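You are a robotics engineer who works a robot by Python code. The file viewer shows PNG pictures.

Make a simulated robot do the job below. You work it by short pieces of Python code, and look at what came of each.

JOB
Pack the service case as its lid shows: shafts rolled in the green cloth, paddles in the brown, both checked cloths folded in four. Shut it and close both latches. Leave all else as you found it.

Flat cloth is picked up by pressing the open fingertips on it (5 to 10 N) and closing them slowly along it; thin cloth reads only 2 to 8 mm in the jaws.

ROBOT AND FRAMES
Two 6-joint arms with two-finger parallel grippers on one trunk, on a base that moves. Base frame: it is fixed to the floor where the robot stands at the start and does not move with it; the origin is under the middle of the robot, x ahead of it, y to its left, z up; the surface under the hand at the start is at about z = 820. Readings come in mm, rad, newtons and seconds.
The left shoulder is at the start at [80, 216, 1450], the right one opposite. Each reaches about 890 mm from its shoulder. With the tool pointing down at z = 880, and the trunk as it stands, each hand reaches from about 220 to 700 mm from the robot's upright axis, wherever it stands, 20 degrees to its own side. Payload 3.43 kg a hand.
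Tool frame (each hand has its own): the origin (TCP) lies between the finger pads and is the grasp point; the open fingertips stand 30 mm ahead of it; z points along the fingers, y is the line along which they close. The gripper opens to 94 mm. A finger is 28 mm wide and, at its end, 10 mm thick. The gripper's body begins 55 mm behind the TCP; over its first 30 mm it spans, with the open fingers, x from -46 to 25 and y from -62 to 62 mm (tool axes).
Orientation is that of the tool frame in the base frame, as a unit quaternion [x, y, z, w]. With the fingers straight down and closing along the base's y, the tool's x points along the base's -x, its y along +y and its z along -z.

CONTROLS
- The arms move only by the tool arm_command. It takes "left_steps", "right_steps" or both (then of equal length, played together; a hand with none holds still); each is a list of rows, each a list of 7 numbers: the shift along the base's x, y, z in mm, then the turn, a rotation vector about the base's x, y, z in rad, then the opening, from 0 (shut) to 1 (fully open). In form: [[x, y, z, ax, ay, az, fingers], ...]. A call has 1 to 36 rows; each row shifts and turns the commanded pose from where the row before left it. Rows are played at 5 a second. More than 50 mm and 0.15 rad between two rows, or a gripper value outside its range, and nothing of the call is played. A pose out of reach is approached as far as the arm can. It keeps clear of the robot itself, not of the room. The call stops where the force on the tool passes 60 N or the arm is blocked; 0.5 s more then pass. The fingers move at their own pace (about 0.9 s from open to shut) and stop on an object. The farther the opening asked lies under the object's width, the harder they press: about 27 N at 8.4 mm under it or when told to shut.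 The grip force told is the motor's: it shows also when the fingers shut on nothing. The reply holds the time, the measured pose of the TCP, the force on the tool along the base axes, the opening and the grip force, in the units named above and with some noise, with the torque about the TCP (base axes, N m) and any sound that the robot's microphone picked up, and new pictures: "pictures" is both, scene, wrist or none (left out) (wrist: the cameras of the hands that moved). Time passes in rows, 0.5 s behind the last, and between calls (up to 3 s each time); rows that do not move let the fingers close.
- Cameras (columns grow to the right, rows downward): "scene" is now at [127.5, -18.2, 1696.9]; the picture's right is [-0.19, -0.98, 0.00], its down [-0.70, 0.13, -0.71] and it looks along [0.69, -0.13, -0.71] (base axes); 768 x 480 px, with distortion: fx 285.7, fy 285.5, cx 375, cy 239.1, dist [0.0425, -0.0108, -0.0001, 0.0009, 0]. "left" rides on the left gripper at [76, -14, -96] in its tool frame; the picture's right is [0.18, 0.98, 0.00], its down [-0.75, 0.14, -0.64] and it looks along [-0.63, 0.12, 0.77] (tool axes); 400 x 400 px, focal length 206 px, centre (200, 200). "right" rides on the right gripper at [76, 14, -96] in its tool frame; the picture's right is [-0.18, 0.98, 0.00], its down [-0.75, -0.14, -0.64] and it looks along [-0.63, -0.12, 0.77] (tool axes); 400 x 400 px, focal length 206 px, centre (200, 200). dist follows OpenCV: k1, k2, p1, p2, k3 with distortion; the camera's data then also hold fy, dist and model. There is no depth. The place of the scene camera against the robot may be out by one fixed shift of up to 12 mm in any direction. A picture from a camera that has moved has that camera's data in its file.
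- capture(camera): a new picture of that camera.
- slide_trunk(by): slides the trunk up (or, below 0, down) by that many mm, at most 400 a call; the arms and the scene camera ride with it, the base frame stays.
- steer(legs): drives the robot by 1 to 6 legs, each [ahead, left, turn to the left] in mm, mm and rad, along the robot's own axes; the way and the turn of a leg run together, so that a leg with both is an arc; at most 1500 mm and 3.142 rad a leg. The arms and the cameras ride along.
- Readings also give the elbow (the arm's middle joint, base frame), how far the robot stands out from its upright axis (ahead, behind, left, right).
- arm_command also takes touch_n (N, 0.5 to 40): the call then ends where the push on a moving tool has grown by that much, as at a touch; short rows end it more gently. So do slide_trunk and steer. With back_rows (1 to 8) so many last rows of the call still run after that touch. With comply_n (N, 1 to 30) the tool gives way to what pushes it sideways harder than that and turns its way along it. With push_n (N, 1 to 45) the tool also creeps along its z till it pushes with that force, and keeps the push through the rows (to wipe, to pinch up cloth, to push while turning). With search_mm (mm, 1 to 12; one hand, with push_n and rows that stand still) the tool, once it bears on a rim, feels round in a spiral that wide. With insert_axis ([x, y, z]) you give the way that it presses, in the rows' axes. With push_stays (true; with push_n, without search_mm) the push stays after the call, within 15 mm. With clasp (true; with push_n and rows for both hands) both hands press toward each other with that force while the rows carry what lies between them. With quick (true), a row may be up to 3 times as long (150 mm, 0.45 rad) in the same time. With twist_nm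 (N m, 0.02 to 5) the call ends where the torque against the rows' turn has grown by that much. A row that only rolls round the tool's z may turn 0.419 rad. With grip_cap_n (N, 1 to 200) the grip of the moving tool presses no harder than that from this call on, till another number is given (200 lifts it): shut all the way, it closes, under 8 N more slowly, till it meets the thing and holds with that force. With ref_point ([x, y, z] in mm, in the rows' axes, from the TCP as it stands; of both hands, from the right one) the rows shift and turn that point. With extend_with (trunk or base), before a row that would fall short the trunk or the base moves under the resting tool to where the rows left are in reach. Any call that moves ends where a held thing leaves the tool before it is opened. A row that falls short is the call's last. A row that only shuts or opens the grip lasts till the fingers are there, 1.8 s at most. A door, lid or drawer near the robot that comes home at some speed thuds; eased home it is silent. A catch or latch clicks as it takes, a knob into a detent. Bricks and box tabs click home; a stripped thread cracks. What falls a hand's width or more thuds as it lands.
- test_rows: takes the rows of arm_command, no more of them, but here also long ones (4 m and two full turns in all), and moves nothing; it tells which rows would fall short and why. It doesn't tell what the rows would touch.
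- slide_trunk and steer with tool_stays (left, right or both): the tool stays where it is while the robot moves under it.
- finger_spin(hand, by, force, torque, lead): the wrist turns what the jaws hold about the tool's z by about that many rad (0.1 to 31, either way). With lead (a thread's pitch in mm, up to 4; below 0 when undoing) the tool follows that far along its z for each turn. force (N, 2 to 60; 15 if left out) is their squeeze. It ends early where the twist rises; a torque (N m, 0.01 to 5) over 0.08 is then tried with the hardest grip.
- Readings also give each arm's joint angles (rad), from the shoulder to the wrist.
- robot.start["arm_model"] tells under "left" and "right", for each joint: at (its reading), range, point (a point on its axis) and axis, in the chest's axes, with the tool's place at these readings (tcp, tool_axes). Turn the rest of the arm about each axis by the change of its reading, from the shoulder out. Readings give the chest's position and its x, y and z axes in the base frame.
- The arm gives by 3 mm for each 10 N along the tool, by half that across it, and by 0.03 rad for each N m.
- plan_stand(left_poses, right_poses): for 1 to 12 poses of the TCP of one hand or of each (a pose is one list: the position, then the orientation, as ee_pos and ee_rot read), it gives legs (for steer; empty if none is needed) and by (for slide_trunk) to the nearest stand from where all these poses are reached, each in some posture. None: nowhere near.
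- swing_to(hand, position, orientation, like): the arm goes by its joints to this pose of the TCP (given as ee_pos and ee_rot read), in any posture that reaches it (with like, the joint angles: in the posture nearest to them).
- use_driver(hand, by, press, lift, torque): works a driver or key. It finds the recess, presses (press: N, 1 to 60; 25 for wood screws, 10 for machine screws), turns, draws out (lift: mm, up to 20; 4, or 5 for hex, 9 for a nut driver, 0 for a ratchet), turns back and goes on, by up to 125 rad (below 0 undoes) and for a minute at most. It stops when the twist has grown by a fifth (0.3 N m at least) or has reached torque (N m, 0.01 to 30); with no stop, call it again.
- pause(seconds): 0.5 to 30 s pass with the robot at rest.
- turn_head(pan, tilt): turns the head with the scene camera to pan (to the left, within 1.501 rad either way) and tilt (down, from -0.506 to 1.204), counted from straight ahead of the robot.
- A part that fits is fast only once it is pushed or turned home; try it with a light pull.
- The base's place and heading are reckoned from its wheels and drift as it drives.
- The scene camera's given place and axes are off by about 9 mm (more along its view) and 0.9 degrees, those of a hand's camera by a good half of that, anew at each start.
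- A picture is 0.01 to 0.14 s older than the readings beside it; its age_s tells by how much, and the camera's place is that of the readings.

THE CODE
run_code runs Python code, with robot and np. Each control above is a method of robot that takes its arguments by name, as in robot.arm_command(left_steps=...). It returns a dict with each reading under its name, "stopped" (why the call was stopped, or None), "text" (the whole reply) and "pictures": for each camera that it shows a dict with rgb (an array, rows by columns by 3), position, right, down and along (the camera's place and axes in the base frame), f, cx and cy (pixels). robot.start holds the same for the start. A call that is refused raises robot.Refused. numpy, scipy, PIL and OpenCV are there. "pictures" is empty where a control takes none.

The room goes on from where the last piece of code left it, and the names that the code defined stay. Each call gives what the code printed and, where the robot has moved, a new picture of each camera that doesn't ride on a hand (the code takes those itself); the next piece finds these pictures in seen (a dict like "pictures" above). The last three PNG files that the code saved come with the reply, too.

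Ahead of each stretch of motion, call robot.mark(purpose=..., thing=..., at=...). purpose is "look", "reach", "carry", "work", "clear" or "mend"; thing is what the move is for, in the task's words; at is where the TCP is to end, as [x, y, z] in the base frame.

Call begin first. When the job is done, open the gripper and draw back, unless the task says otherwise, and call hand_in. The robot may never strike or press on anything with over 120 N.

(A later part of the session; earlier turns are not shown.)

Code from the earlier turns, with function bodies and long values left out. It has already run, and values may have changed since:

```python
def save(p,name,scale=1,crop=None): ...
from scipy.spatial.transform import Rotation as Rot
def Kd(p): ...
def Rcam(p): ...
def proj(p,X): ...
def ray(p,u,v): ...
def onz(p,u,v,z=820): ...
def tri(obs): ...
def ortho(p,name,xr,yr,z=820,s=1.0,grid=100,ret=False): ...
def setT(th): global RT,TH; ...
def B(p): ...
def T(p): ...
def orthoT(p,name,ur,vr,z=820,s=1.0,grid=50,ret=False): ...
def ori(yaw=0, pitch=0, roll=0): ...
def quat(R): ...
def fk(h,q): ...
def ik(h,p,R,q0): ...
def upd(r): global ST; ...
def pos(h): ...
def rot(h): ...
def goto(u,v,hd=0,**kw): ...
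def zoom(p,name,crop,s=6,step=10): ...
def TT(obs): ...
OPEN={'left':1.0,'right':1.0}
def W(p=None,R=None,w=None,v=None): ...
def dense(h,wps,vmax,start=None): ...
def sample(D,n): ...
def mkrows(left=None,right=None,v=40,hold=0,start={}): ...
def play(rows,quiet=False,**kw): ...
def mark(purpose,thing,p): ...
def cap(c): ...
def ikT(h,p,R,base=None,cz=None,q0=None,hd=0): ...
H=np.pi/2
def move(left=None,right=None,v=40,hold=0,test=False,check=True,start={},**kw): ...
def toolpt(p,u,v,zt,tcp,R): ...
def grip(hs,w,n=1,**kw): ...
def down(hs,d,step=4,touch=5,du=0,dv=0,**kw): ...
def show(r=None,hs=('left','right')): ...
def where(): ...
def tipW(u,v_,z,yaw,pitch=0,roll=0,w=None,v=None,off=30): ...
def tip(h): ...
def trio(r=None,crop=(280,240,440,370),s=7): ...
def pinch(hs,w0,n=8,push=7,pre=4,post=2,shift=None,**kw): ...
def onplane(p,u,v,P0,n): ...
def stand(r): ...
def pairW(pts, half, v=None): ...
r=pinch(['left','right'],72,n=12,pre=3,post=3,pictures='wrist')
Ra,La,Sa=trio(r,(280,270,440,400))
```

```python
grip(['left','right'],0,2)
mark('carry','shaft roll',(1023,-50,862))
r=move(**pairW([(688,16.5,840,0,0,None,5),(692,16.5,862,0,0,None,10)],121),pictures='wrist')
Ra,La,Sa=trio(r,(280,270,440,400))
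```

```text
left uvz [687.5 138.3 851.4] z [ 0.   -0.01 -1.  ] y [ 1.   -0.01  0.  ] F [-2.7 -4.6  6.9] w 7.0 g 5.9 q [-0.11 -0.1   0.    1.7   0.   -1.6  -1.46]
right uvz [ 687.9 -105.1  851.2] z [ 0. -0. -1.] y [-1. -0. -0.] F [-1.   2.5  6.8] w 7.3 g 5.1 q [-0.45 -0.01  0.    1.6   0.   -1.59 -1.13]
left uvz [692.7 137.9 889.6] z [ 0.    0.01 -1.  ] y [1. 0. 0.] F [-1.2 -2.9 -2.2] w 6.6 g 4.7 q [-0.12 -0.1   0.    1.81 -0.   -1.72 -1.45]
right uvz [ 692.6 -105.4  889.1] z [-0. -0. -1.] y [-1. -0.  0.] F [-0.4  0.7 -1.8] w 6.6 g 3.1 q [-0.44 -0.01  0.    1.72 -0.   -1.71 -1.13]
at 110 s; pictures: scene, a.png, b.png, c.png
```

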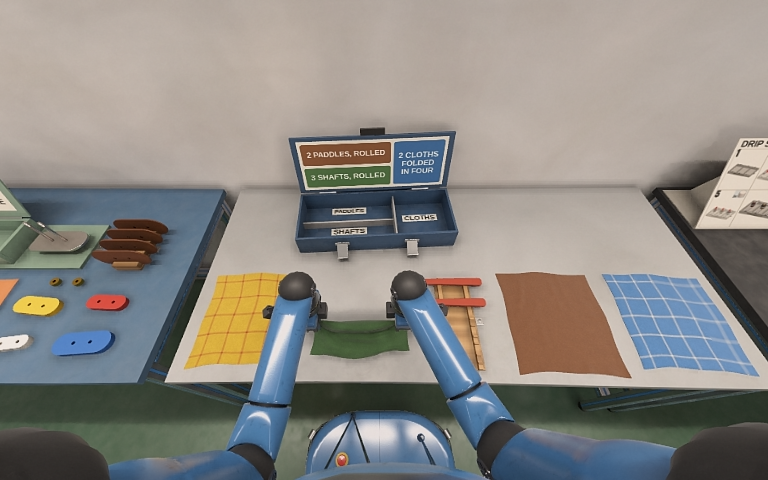

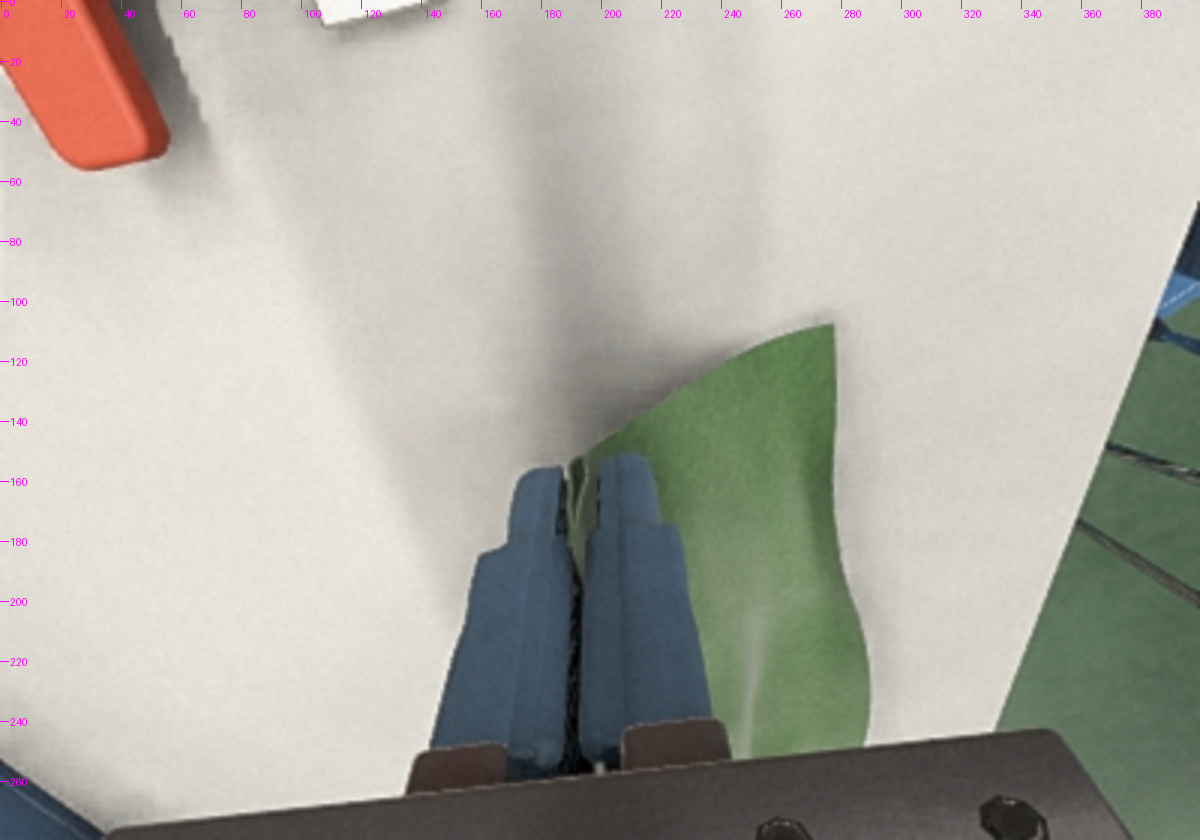

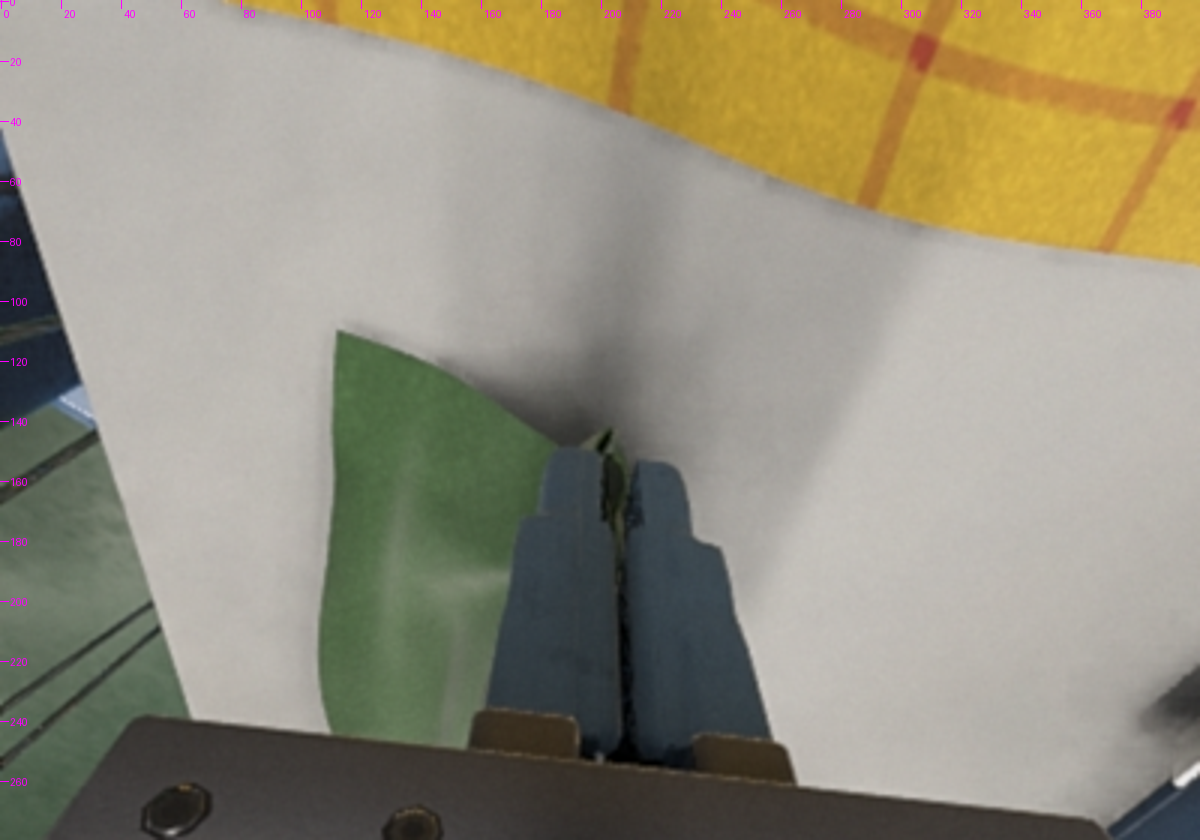

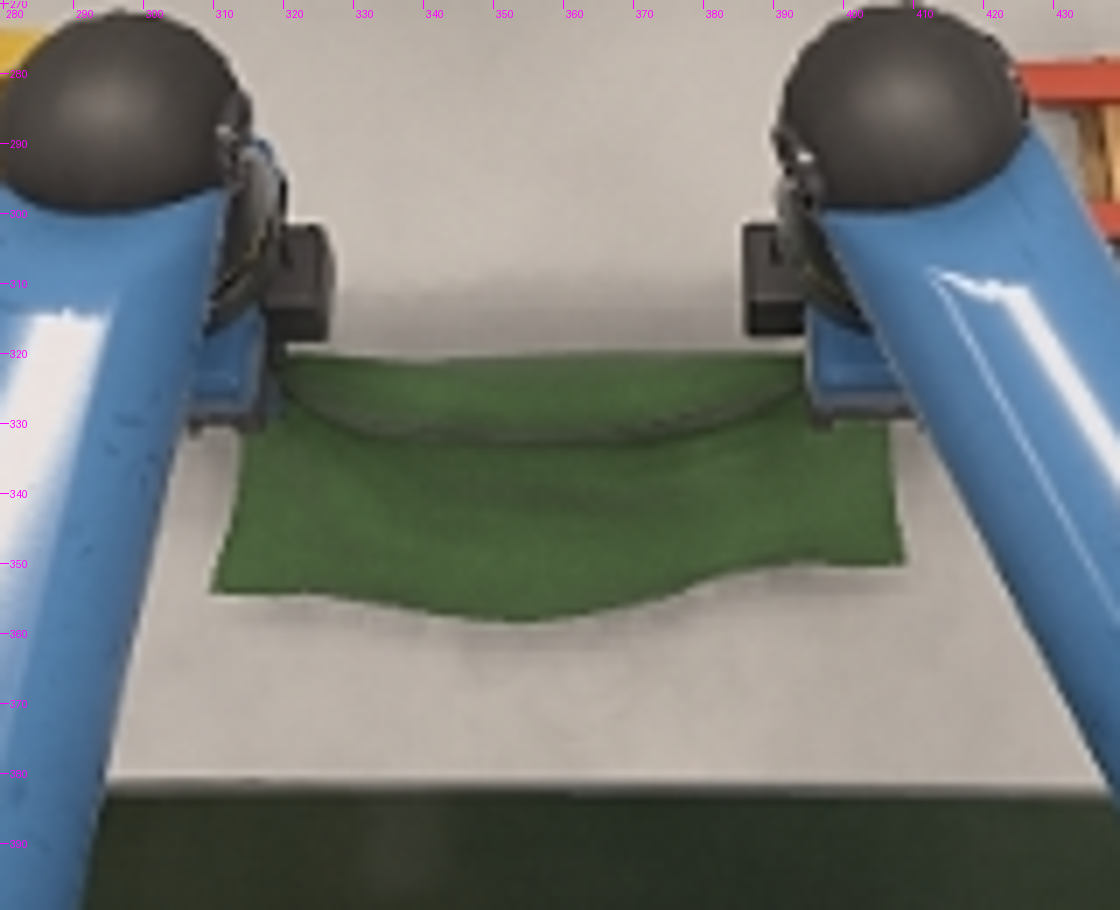

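```python
r=grip(['left','right'],0,3,grip_cap_n=26)
print(r['text'])
```

```text
left uvz [692.4 137.9 889.2] z [-0.    0.01 -1.  ] y [ 1.  0. -0.] F [-1.3 -3.7 -1.6] w 6.6 g 4.7 q [-0.12 -0.1   0.    1.81 -0.   -1.72 -1.45]
right uvz [ 692.2 -105.3  888.9] z [-0. -0. -1.] y [-1. -0.  0.] F [ 0.2  1.8 -1.7] w 6.6 g 3.2 q [-0.44 -0.01  0.    1.72 -0.   -1.71 -1.13]
t: 110.7
left_ee_pos: [620.0, 337.6, 889.2]
left_ee_rot: [0.591, 0.806, 0.001, -0.003]
left_force: [-0.1, -3.9, -1.6]
left_mean force: [-0.13, -3.96, -1.8]
left_torque: [0.44, -0.03, -0.1]
left_width: 6.6
left_gripper_force: 4.7
left_joint angles: [-0.117, -0.096, 0.0, 1.812, -0.005, -1.717, -1.447]
left_elbow: [306.0, 279.0, 1085.0]
right_ee_pos: [692.2, 105.3, 888.9]
right_ee_rot: [0.806, -0.591, 0.001, 0.001]
right_force: [-0.4, 1.8, -1.7]
right_mean force: [-0.65, 1.73, -1.67]
right_torque: [0.03, 0.04, -0.2]
right_width: 6.6
right_gripper_force: 3.2
right_joint angles: [-0.443, -0.007, 0.0, 1.717, -0.002, -1.709, -1.134]
right_elbow: [456.0, -111.0, 1087.0]
left joints allow a turn about the tool's z of: [1.571, -4.363]
right joints allow a turn about the tool's z of: [4.014, -1.745]
trunk travel left (down, up): [-781.0, 59.0]
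robot x, y, heading: [290.4, 48.9, 0.301]
stands out: [450.0, 400.0, 340.0, 340.0]
chest position: [291.4, 49.1, 1449.5]
chest axes: [[0.9557, 0.2943, -0.0002], [-0.2943, 0.9557, 0.0], [0.0002, 0.0001, 1.0]]
head pan, tilt: [-0.002, 0.948]
at 111 s; pictures: scene
```

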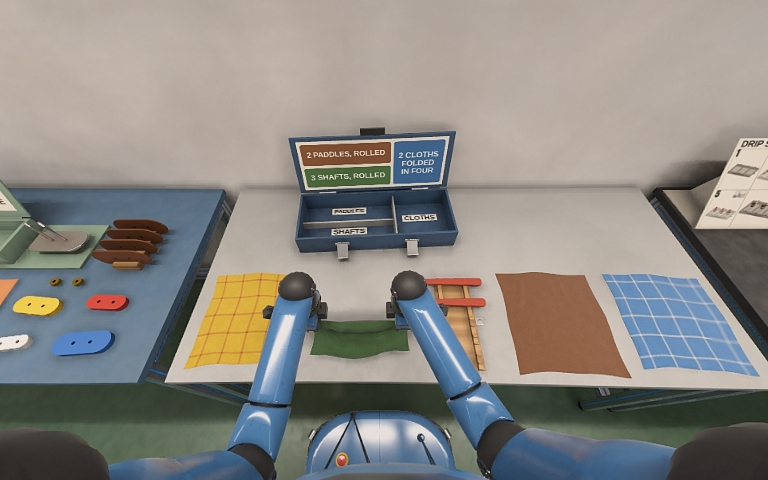

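```python
r=grip(['left','right'],3.2,2,grip_cap_n=200)
r=grip(['left','right'],0,2,pictures='wrist')
Ra,La,Sa=trio(r,(280,270,440,400))
```

```text
left uvz [692.6 137.8 889.3] z [-0.    0.01 -1.  ] y [ 1.  0. -0.] F [-1. -4.  0.] w 6.6 g 10.2 q [-0.12 -0.09  0.    1.81 -0.   -1.72 -1.45]
right uvz [ 692.4 -105.3  888.6] z [-0. -0. -1.] y [-1. -0.  0.] F [ 0.1  1.4 -1.3] w 6.3 g 23.2 q [-0.44 -0.01  0.    1.72 -0.   -1.71 -1.13]
left uvz [692.4 137.8 889.5] z [-0.    0.01 -1.  ] y [ 1.  0. -0.] F [-0.6 -5.2 -2.6] w 6.3 g 27.6 q [-0.12 -0.1   0.    1.81 -0.   -1.72 -1.45]
right uvz [ 692.4 -105.3  888.5] z [-0. -0. -1.] y [-1. -0.  0.] F [ 0.   1.  -1.2] w 6.3 g 23.4 q [-0.44 -0.01  0.    1.72 -0.   -1.71 -1.13]
at 113 s; pictures: scene, a.png, b.png, c.png
```

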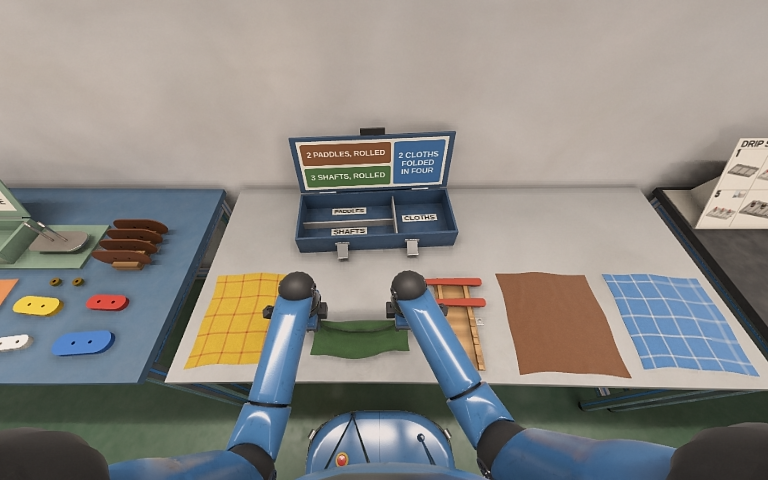

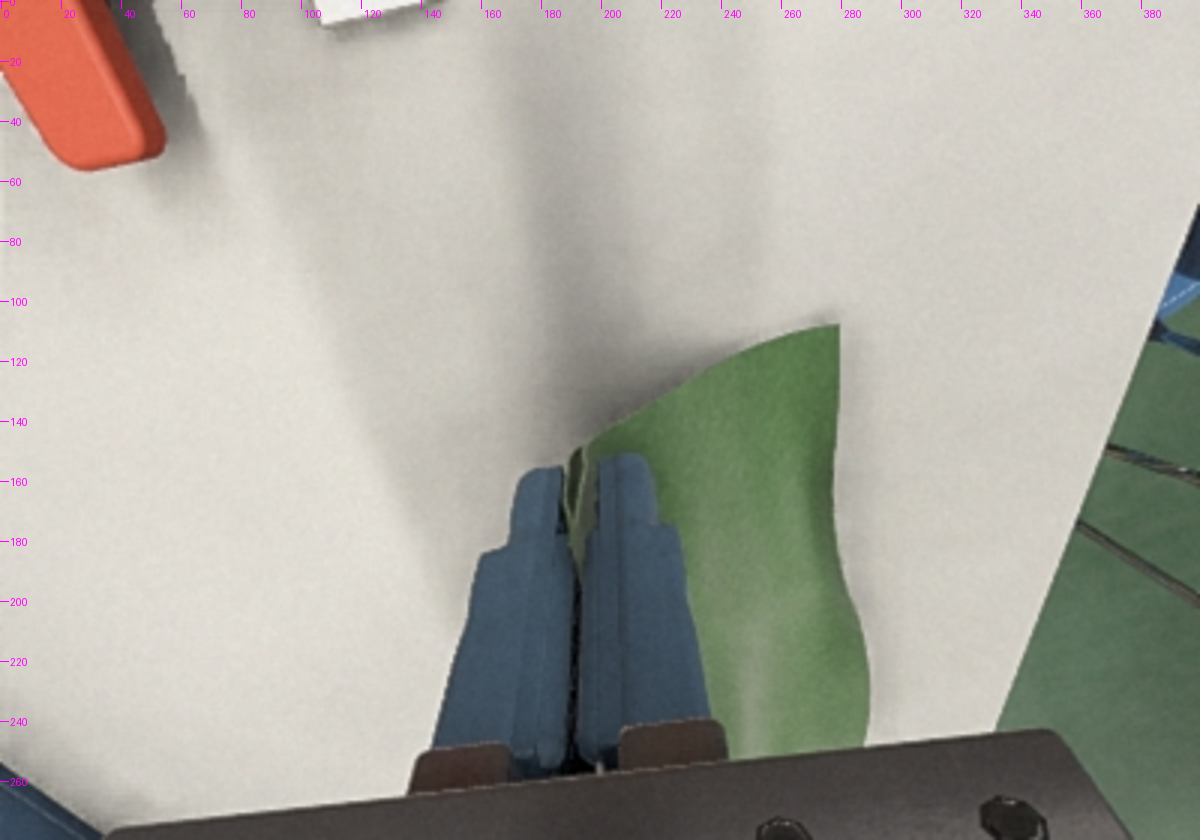

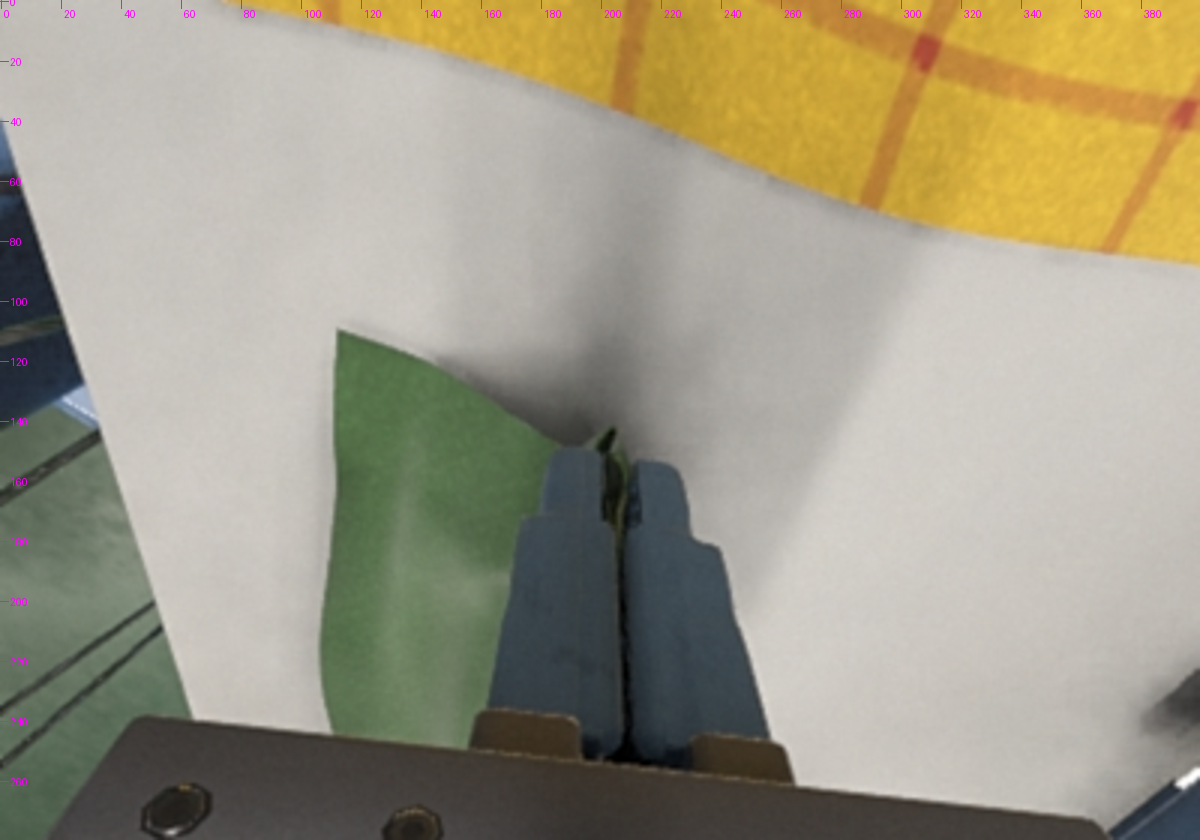

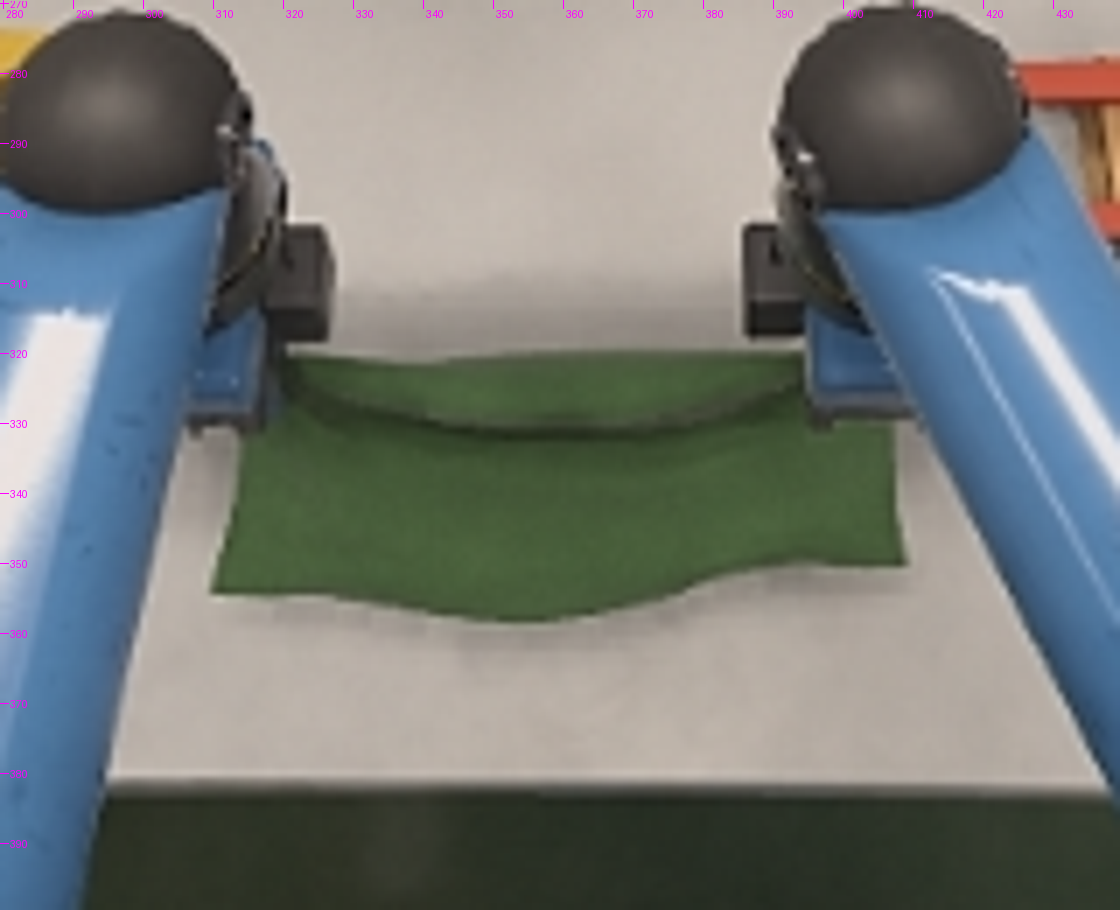

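```python
r=move(**pairW([(700,16.5,900,0,0.03),(725,16.5,940,0,0.12)],121.5),v=16,pictures='wrist')
Ra,La,Sa=trio(r,(280,250,440,380))
```

```text
left uvz [722.  137.9 969.4] z [ 0.12  0.01 -0.99] y [0.99 0.   0.12] F [-2.1 -3.3 -1.7] w 6.3 g 27.4 q [-0.12 -0.05  0.    2.01 -0.02 -1.84 -1.45]
right uvz [ 722.  -105.3  970.7] z [ 0.12  0.   -0.99] y [-0.99  0.01 -0.12] F [-1.3  2.6 -0.1] w 6.3 g 24.0 q [-0.44  0.04  0.    1.92 -0.05 -1.85 -1.15]
at 118 s; pictures: scene, a.png, b.png, c.png
```

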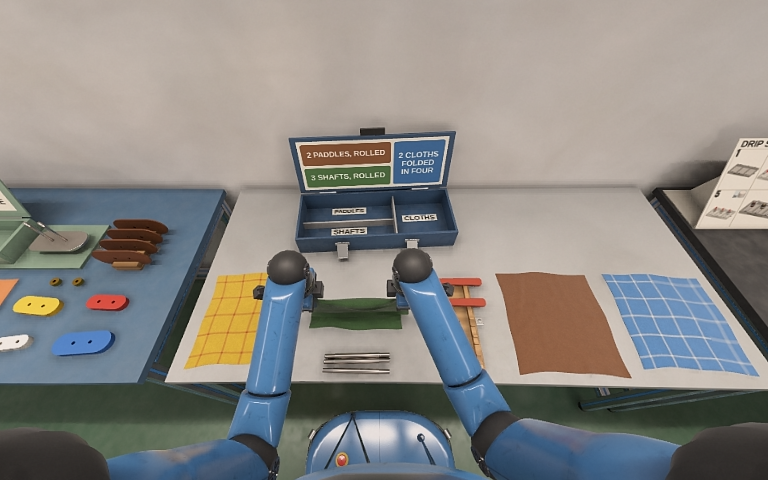

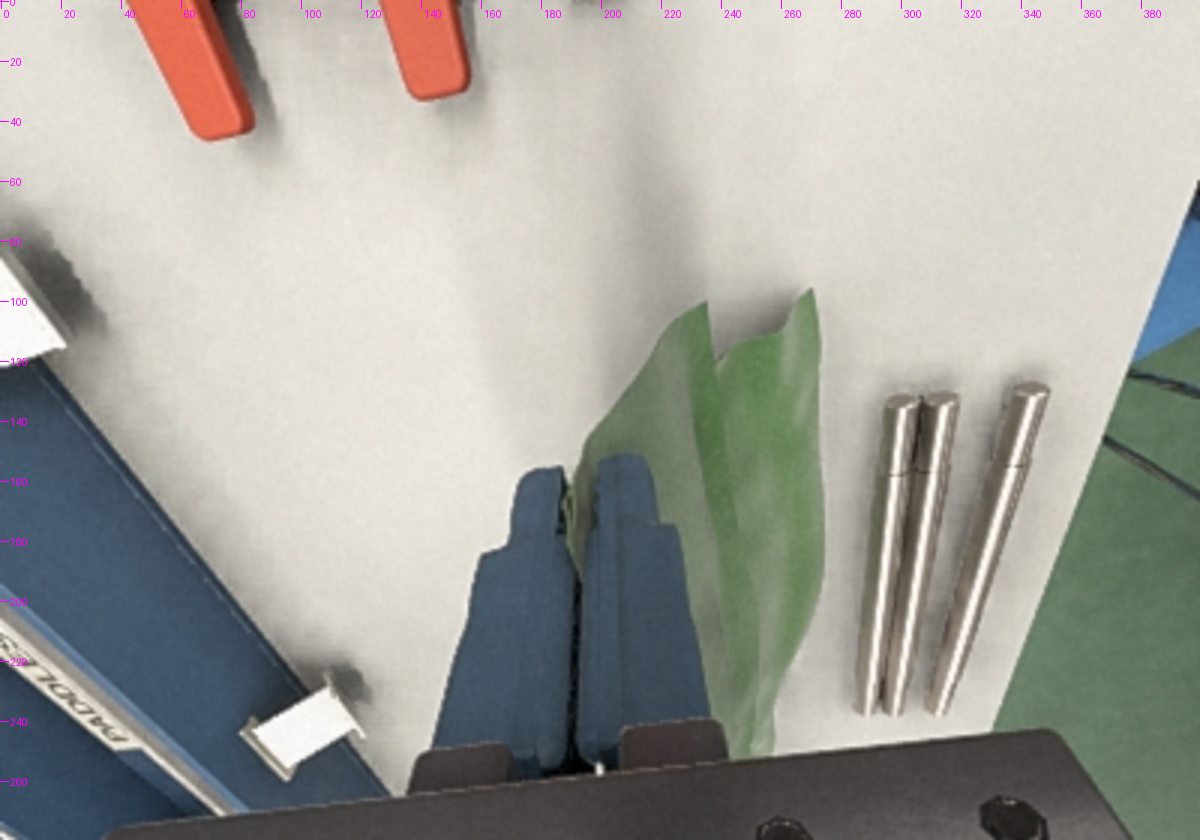

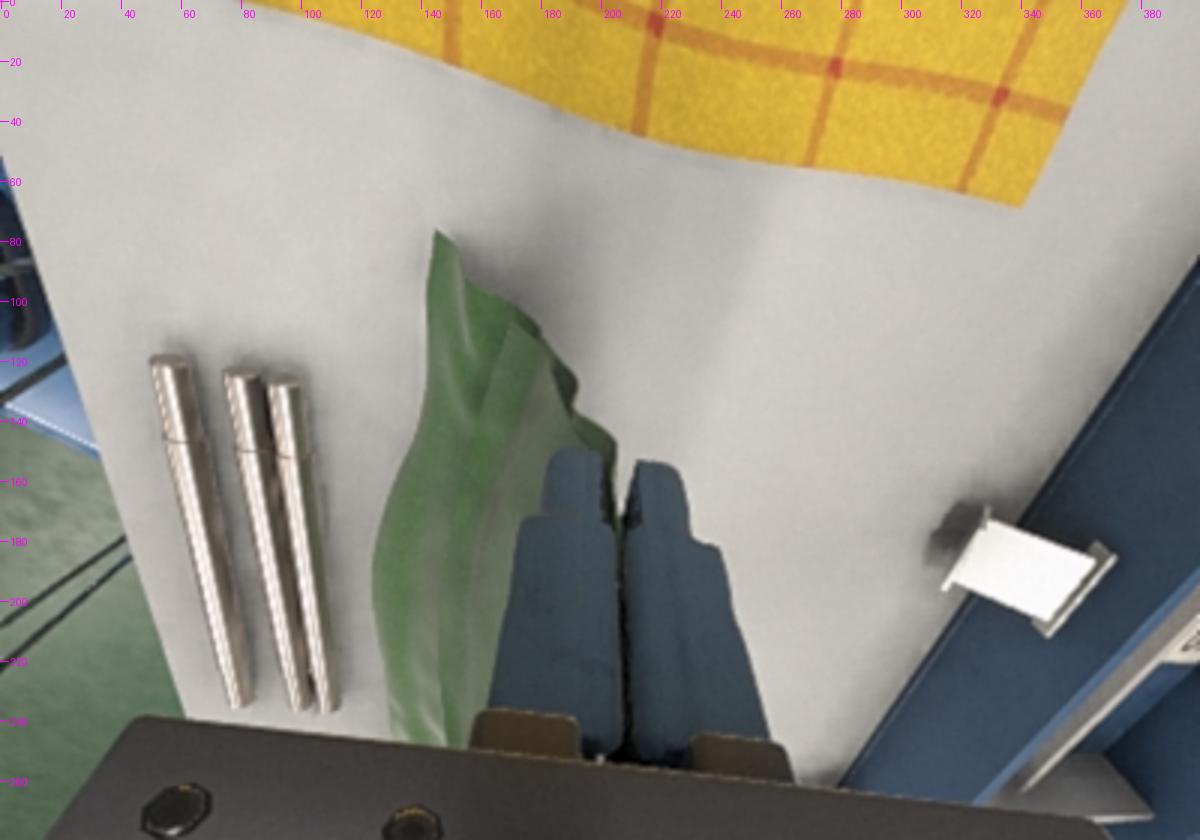

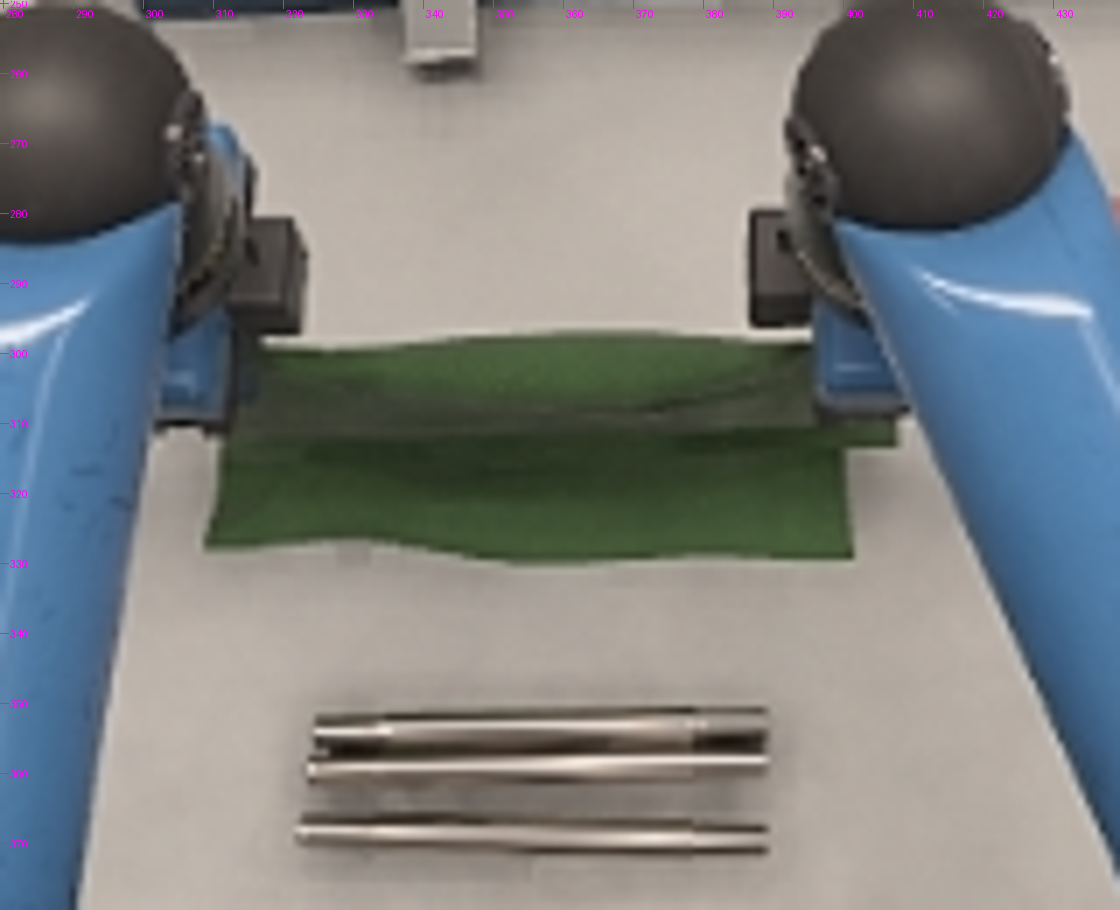

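```python
print('tail corner R',TT([(Ra,235,100),(Sa,407.5,313)]))
print('long corner R',TT([(Ra,270,96),(Sa,401.3,329)]))
print('long corner L',TT([(La,145,76),(Sa,308.7,327.7)]))
print('tail corner L',TT([(La,170,106),(Sa,311,315.5)]))
print('shafts R',[T(onz(Ra,*uv,829)).round(0) for uv in [(300,134),(313.5,133),(343,130),(288.5,237),(297,237),(311.5,237)]])
print('shafts L',[T(onz(La,*uv,829)).round(0) for uv in [(94,127),(80,125),(56,121),(108.5,236),(100,235),(79.5,234)]])
for cz in (1450,1505):
    print(cz)
    for u,z,p in [(890,1005,0.25),(830,950,0),(765,900,-0.25),(785,868,-0.35),(725,832,-0.3)]:
        w=tipW(u,-105,z,H,p); q,e=ikT('right',w['p'],w['R'],cz=cz); w=tipW(u,138,z,-H,p); q2,e2=ikT('left',w['p'],w['R'],cz=cz)
        print('   ',(u,z,p),q.round(2),round(e,1),q2.round(2),round(e2,1))
```

```text
tail corner R (array([ 702.5, -135.8,  915.2]), array([6.1, 6.1]))
long corner R (array([ 673.3, -121.1,  870.6]), array([6.5, 6.5]))
long corner L (array([686.4, 163.1, 835.5]), array([11.2, 11.2]))
tail corner L (array([711.2, 151.1, 867.1]), array([9.7, 9.7]))
shafts R [array([630., -69., 829.]), array([616., -68., 829.]), array([586., -67., 829.]), array([628., 115., 829.]), array([614., 116., 829.]), array([591., 117., 829.])]
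shafts L [array([625., 111., 829.]), array([611., 112., 829.]), array([588., 113., 829.]), array([625., -73., 829.]), array([612., -71., 829.]), array([581., -70., 829.])]
1450
    (890, 1005, 0.25) [-0.32  0.42  0.    1.58 -0.08 -1.76 -1.28] 0.0 [-0.08  0.36  0.    1.68 -0.02 -1.79 -1.5 ] 0.0
    (830, 950, 0) [-0.32  0.38  0.    1.49  0.   -1.87 -1.25] 0.0 [-0.08  0.31  0.    1.59  0.   -1.9  -1.49] 0.0
    (765, 900, -0.25) [-0.32  0.34  0.    1.36  0.08 -1.94 -1.23] 0.0 [-0.08  0.27  0.    1.46  0.02 -1.99 -1.48] 0.0
    (785, 868, -0.35) [-0.3   0.49  0.    1.01  0.1  -1.84 -1.27] 0.0 [-0.08  0.41  0.    1.14  0.03 -1.9  -1.49] 0.0
    (725, 832, -0.3) [-0.34  0.28  0.    1.24  0.1  -1.8  -1.22] 0.0 [-0.09  0.2   0.    1.34  0.03 -1.84 -1.48] 0.0
1505
    (890, 1005, 0.25) [-0.32  0.38  0.    1.46 -0.08 -1.61 -1.27] 0.0 [-0.08  0.32  0.    1.56 -0.02 -1.63 -1.49] 0.0
    (830, 950, 0) [-0.32  0.36  0.    1.34  0.   -1.7  -1.25] 0.0 [-0.08  0.29  0.    1.44  0.   -1.74 -1.49] 0.0
    (765, 900, -0.25) [-0.32  0.35  0.    1.17  0.08 -1.77 -1.24] 0.0 [-0.08  0.28  0.    1.28  0.02 -1.81 -1.48] 0.0
    (785, 868, -0.35) [-0.3   0.56  0.    0.71  0.1  -1.61 -1.29] 0.0 [-0.08  0.46  0.    0.88  0.03 -1.69 -1.5 ] 0.0
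    (725, 832, -0.3) [-0.34  0.33  0.    0.98  0.1  -1.59 -1.24] 0.0 [-0.09  0.24  0.    1.11  0.03 -1.65 -1.48] 0.0
at 118 s; pictures: none, as the robot has not moved
```

```python
print('scene shafts',[T(onz(Sa,*uv,829)).round(0) for uv in [(389,353.5),(389,358.7),(389,369.5),(324.5,354),(323.3,359.3),(321.7,368)]])
def fixS(p,d=(-4,11,0)):
    q=dict(p); q['position']=p['position']+B(d); return q
Sf=fixS(Sa)
print('tail corner R',TT([(Ra,235,100),(Sf,407.5,313)]))
print('long corner R',TT([(Ra,270,96),(Sf,401.3,329)]))
print('long corner L',TT([(La,145,76),(Sf,308.7,327.7)]))
print('tail corner L',TT([(La,170,106),(Sf,311,315.5)]))
def enh(p,name,crop,s):
    im=np.asarray(p['rgb']).astype(float)[crop[1]:crop[3],crop[0]:crop[2]]
    im=np.clip((im-30)*2.0,0,255).astype(np.uint8)
    zoom({'rgb':np.pad(im,((crop[1],0),(crop[0],0),(0,0)))},name,crop,s,10)
def avg(c,n=5):
    ps=[cap(c) for i in range(n)]; q=dict(ps[0]); q['rgb']=np.mean([p['rgb'] for p in ps],0); return q
enh(avg('right'),'a.png',(160,80,300,260),6); enh(avg('left'),'b.png',(100,60,240,260),6); enh(avg('scene'),'c.png',(295,285,420,340),10)
```

```text
scene shafts [array([622., -81., 829.]), array([608., -80., 829.]), array([580., -79., 829.]), array([622., 102., 829.]), array([608., 104., 829.]), array([585., 106., 829.])]
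tail corner R (array([ 704.3, -128.7,  895.5]), array([8.4, 8.4]))
long corner R (array([ 672.8, -113.9,  854. ]), array([9.5, 9.5]))
long corner L (array([683.4, 168.5, 844.3]), array([5.9, 5.9]))
tail corner L (array([706.9, 157.2, 878.6]), array([5.1, 5.1]))
at 123 s; pictures: a.png, b.png, c.png
```

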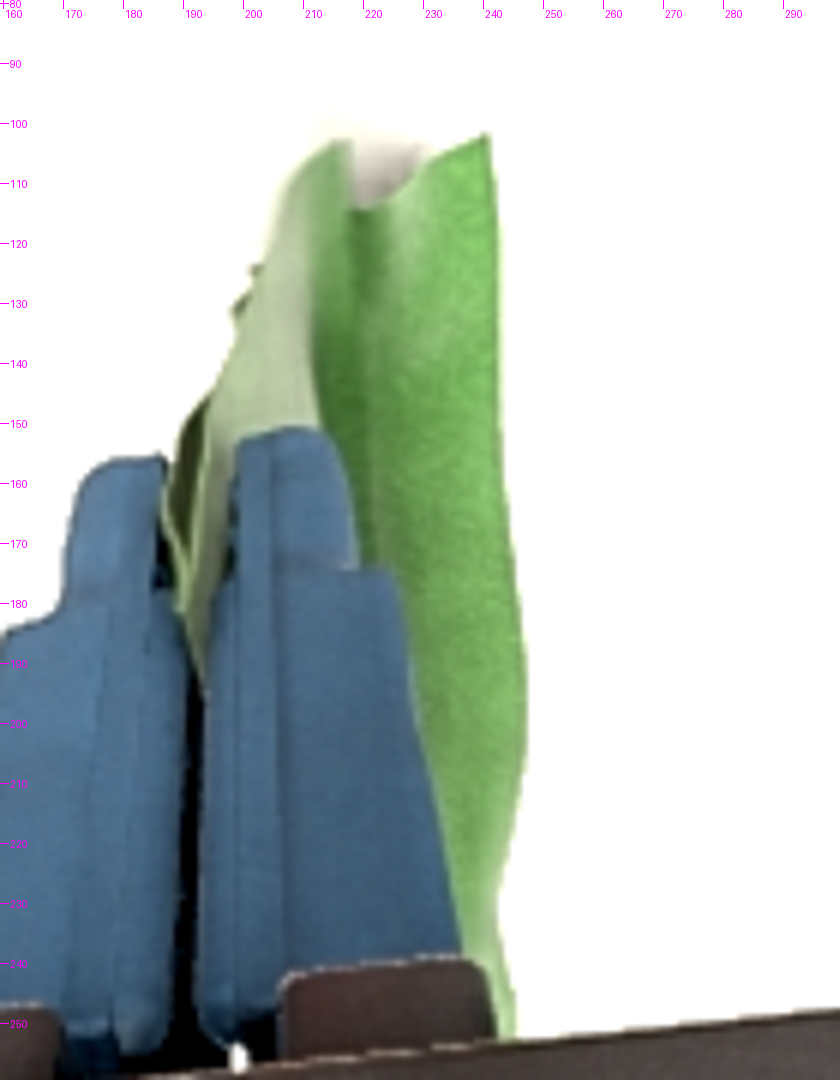

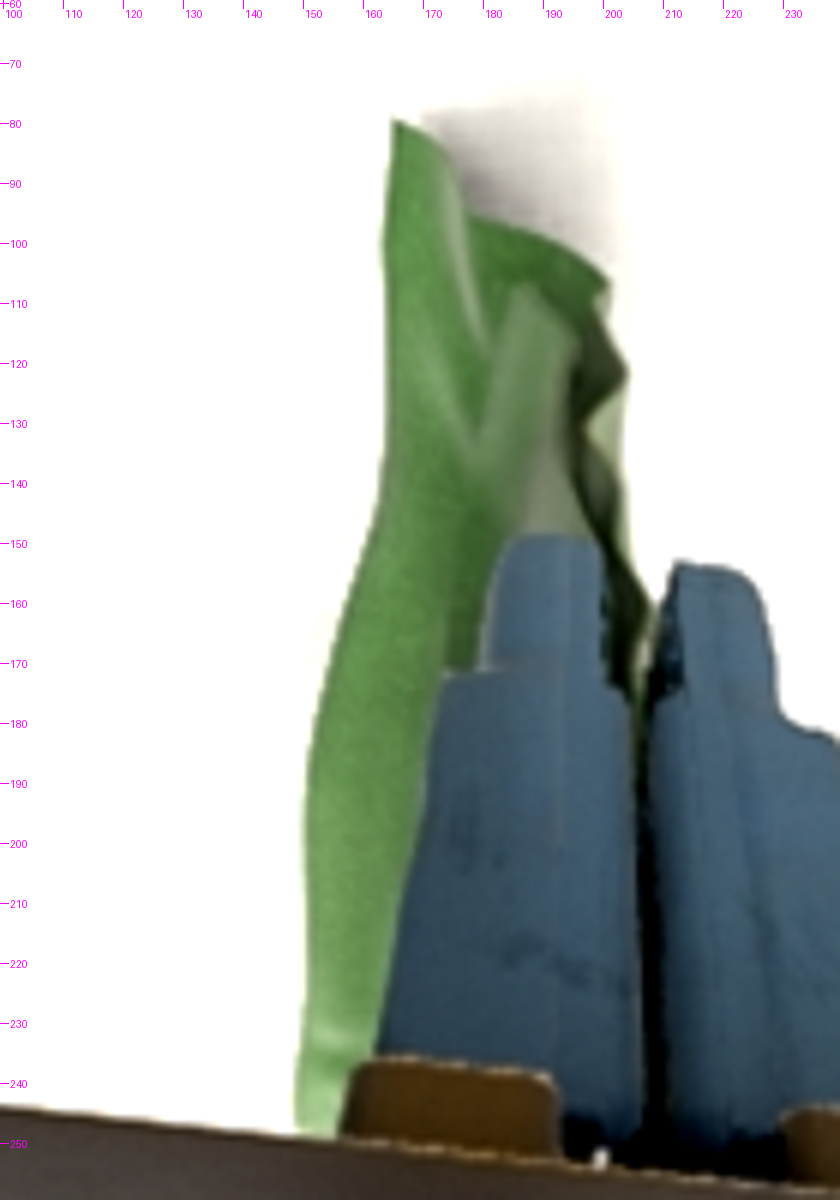

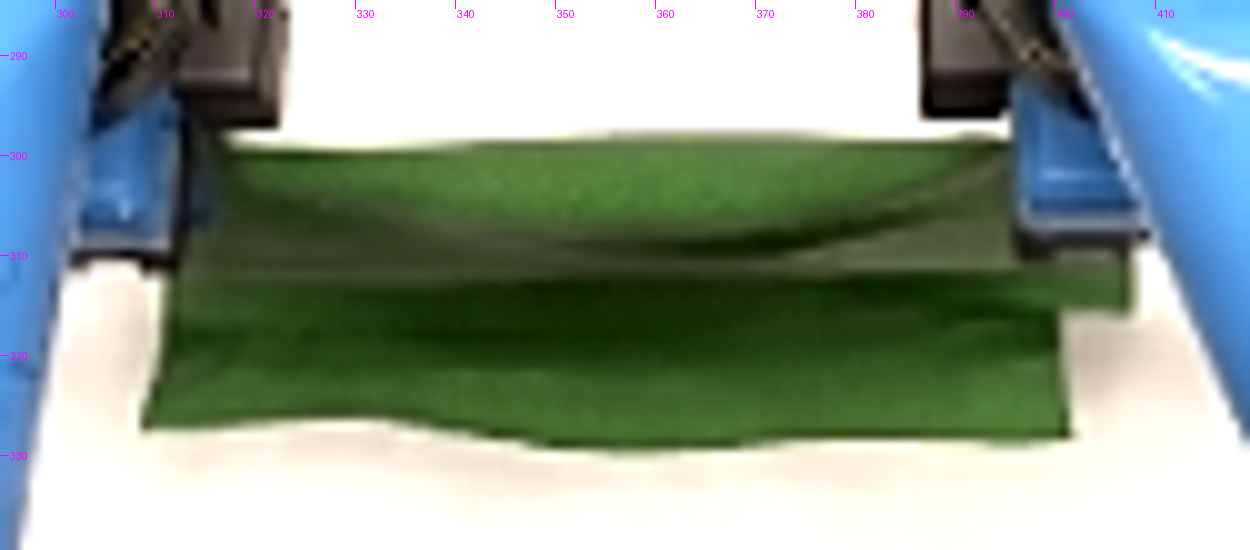

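```python
mark('mend','green cloth: lay it flat again',(735,-105,860))
r=move(**pairW([(780,16.5,1000,0,0.25),(880,16.5,1015,0,0.25)],122),v=24,hold=3,pictures='wrist')
Ra,La,Sa=trio(r,(270,190,450,330),6)
```

```text
left uvz [ 871.8  138.4 1044.5] z [ 0.25 -0.   -0.97] y [ 0.97 -0.    0.25] F [-1.2 -3.4 -0.2] w 6.3 g 27.3 q [-0.08  0.34  0.    1.74 -0.02 -1.83 -1.5 ]
right uvz [ 871.5 -105.4 1044.4] z [ 0.25 -0.   -0.97] y [-0.97 -0.   -0.25] F [-0.8  1.  -1.2] w 6.3 g 24.3 q [-0.33  0.4   0.    1.65 -0.08 -1.81 -1.28]
at 126 s; pictures: scene, a.png, b.png, c.png
```

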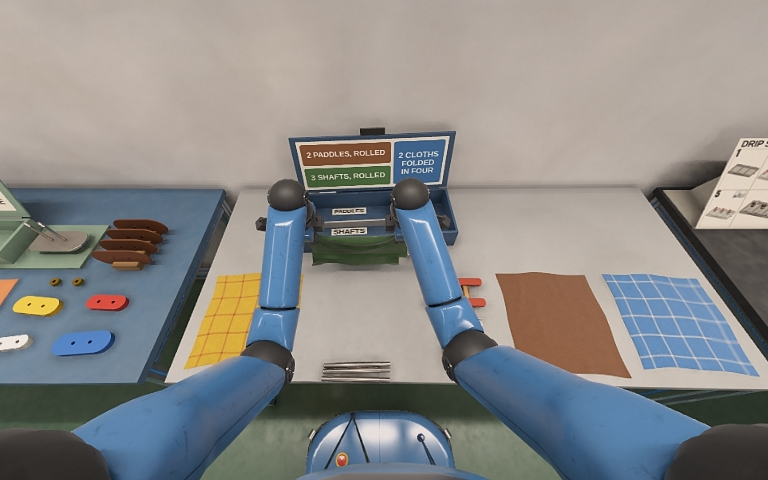

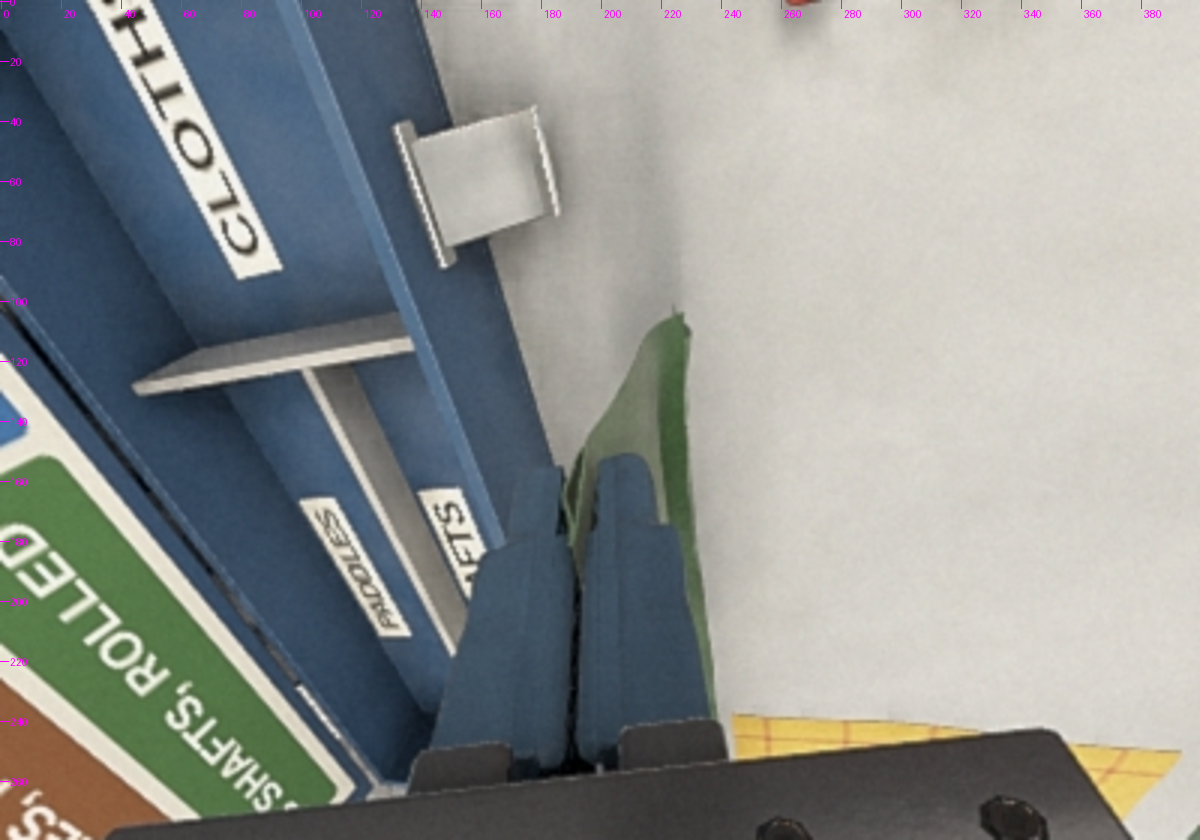

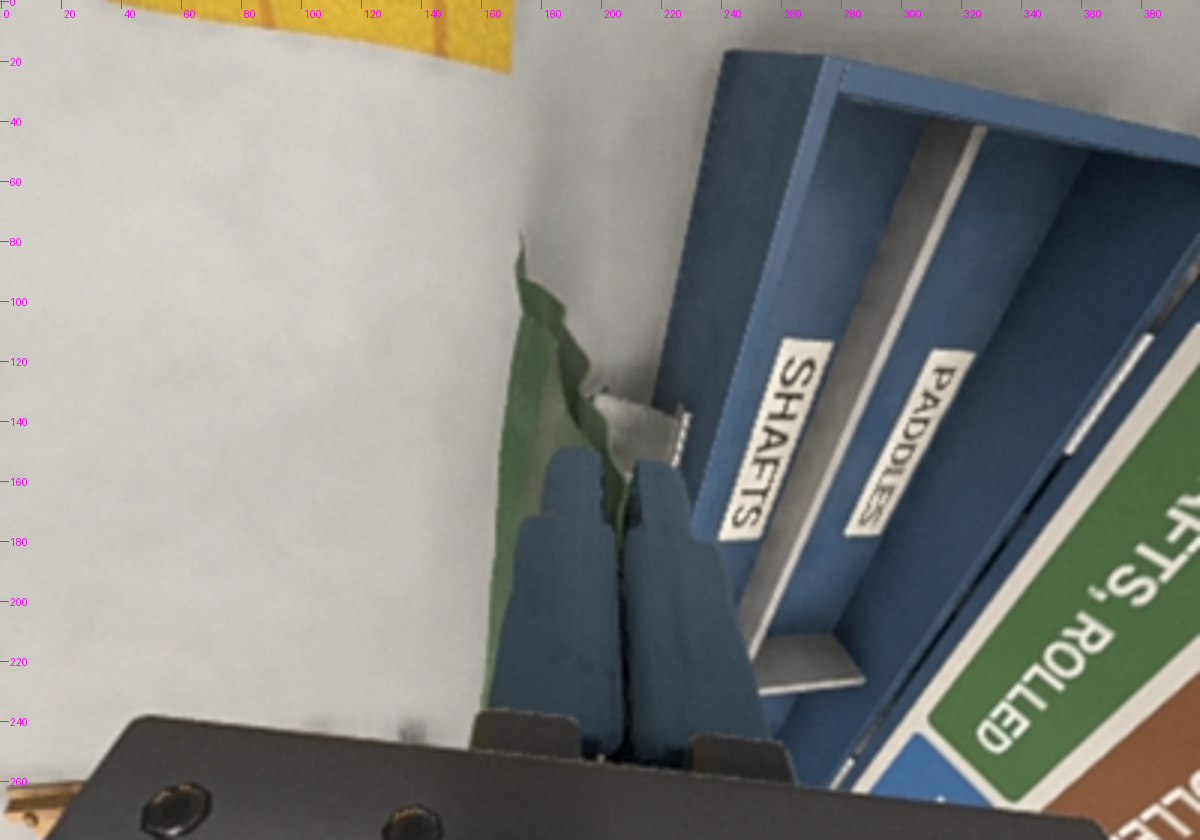

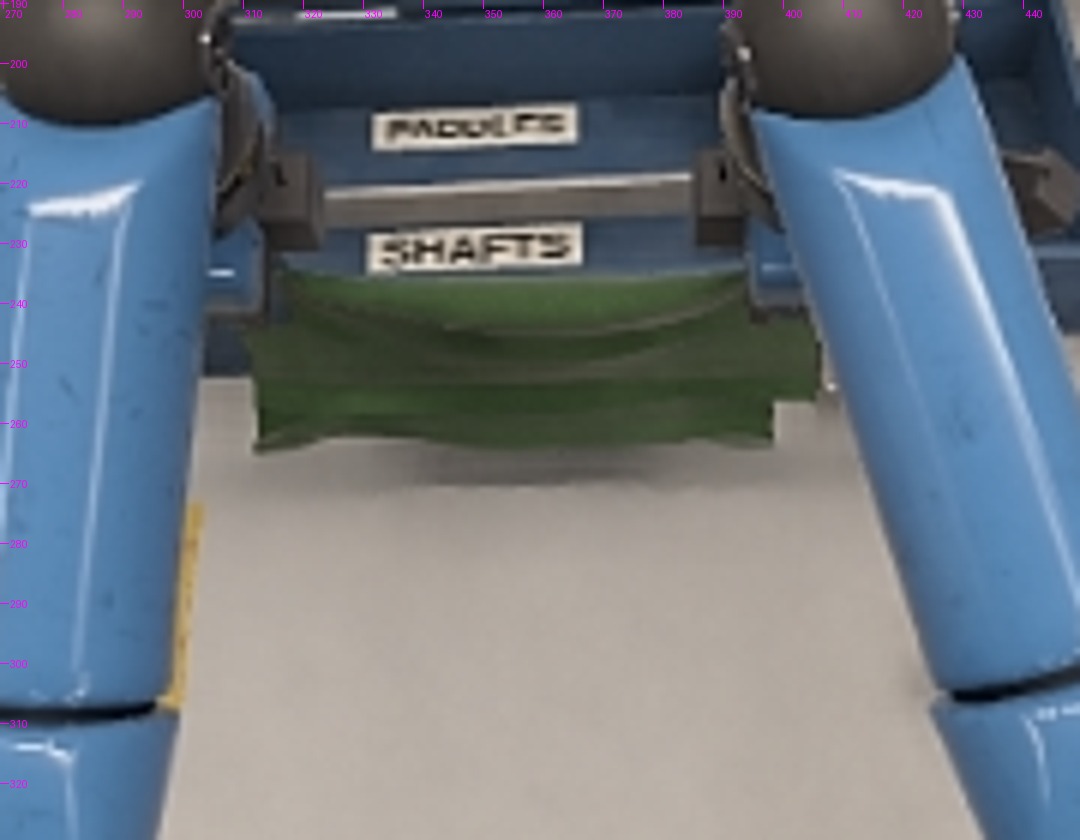

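```python
Sb=cap('scene')
zoom(Sb,'a.png',(310,345,410,395),10,10); zoom(Sa,'b.png',(310,345,410,395),10,10)
```

```text
at 129 s; pictures: a.png, b.png
```

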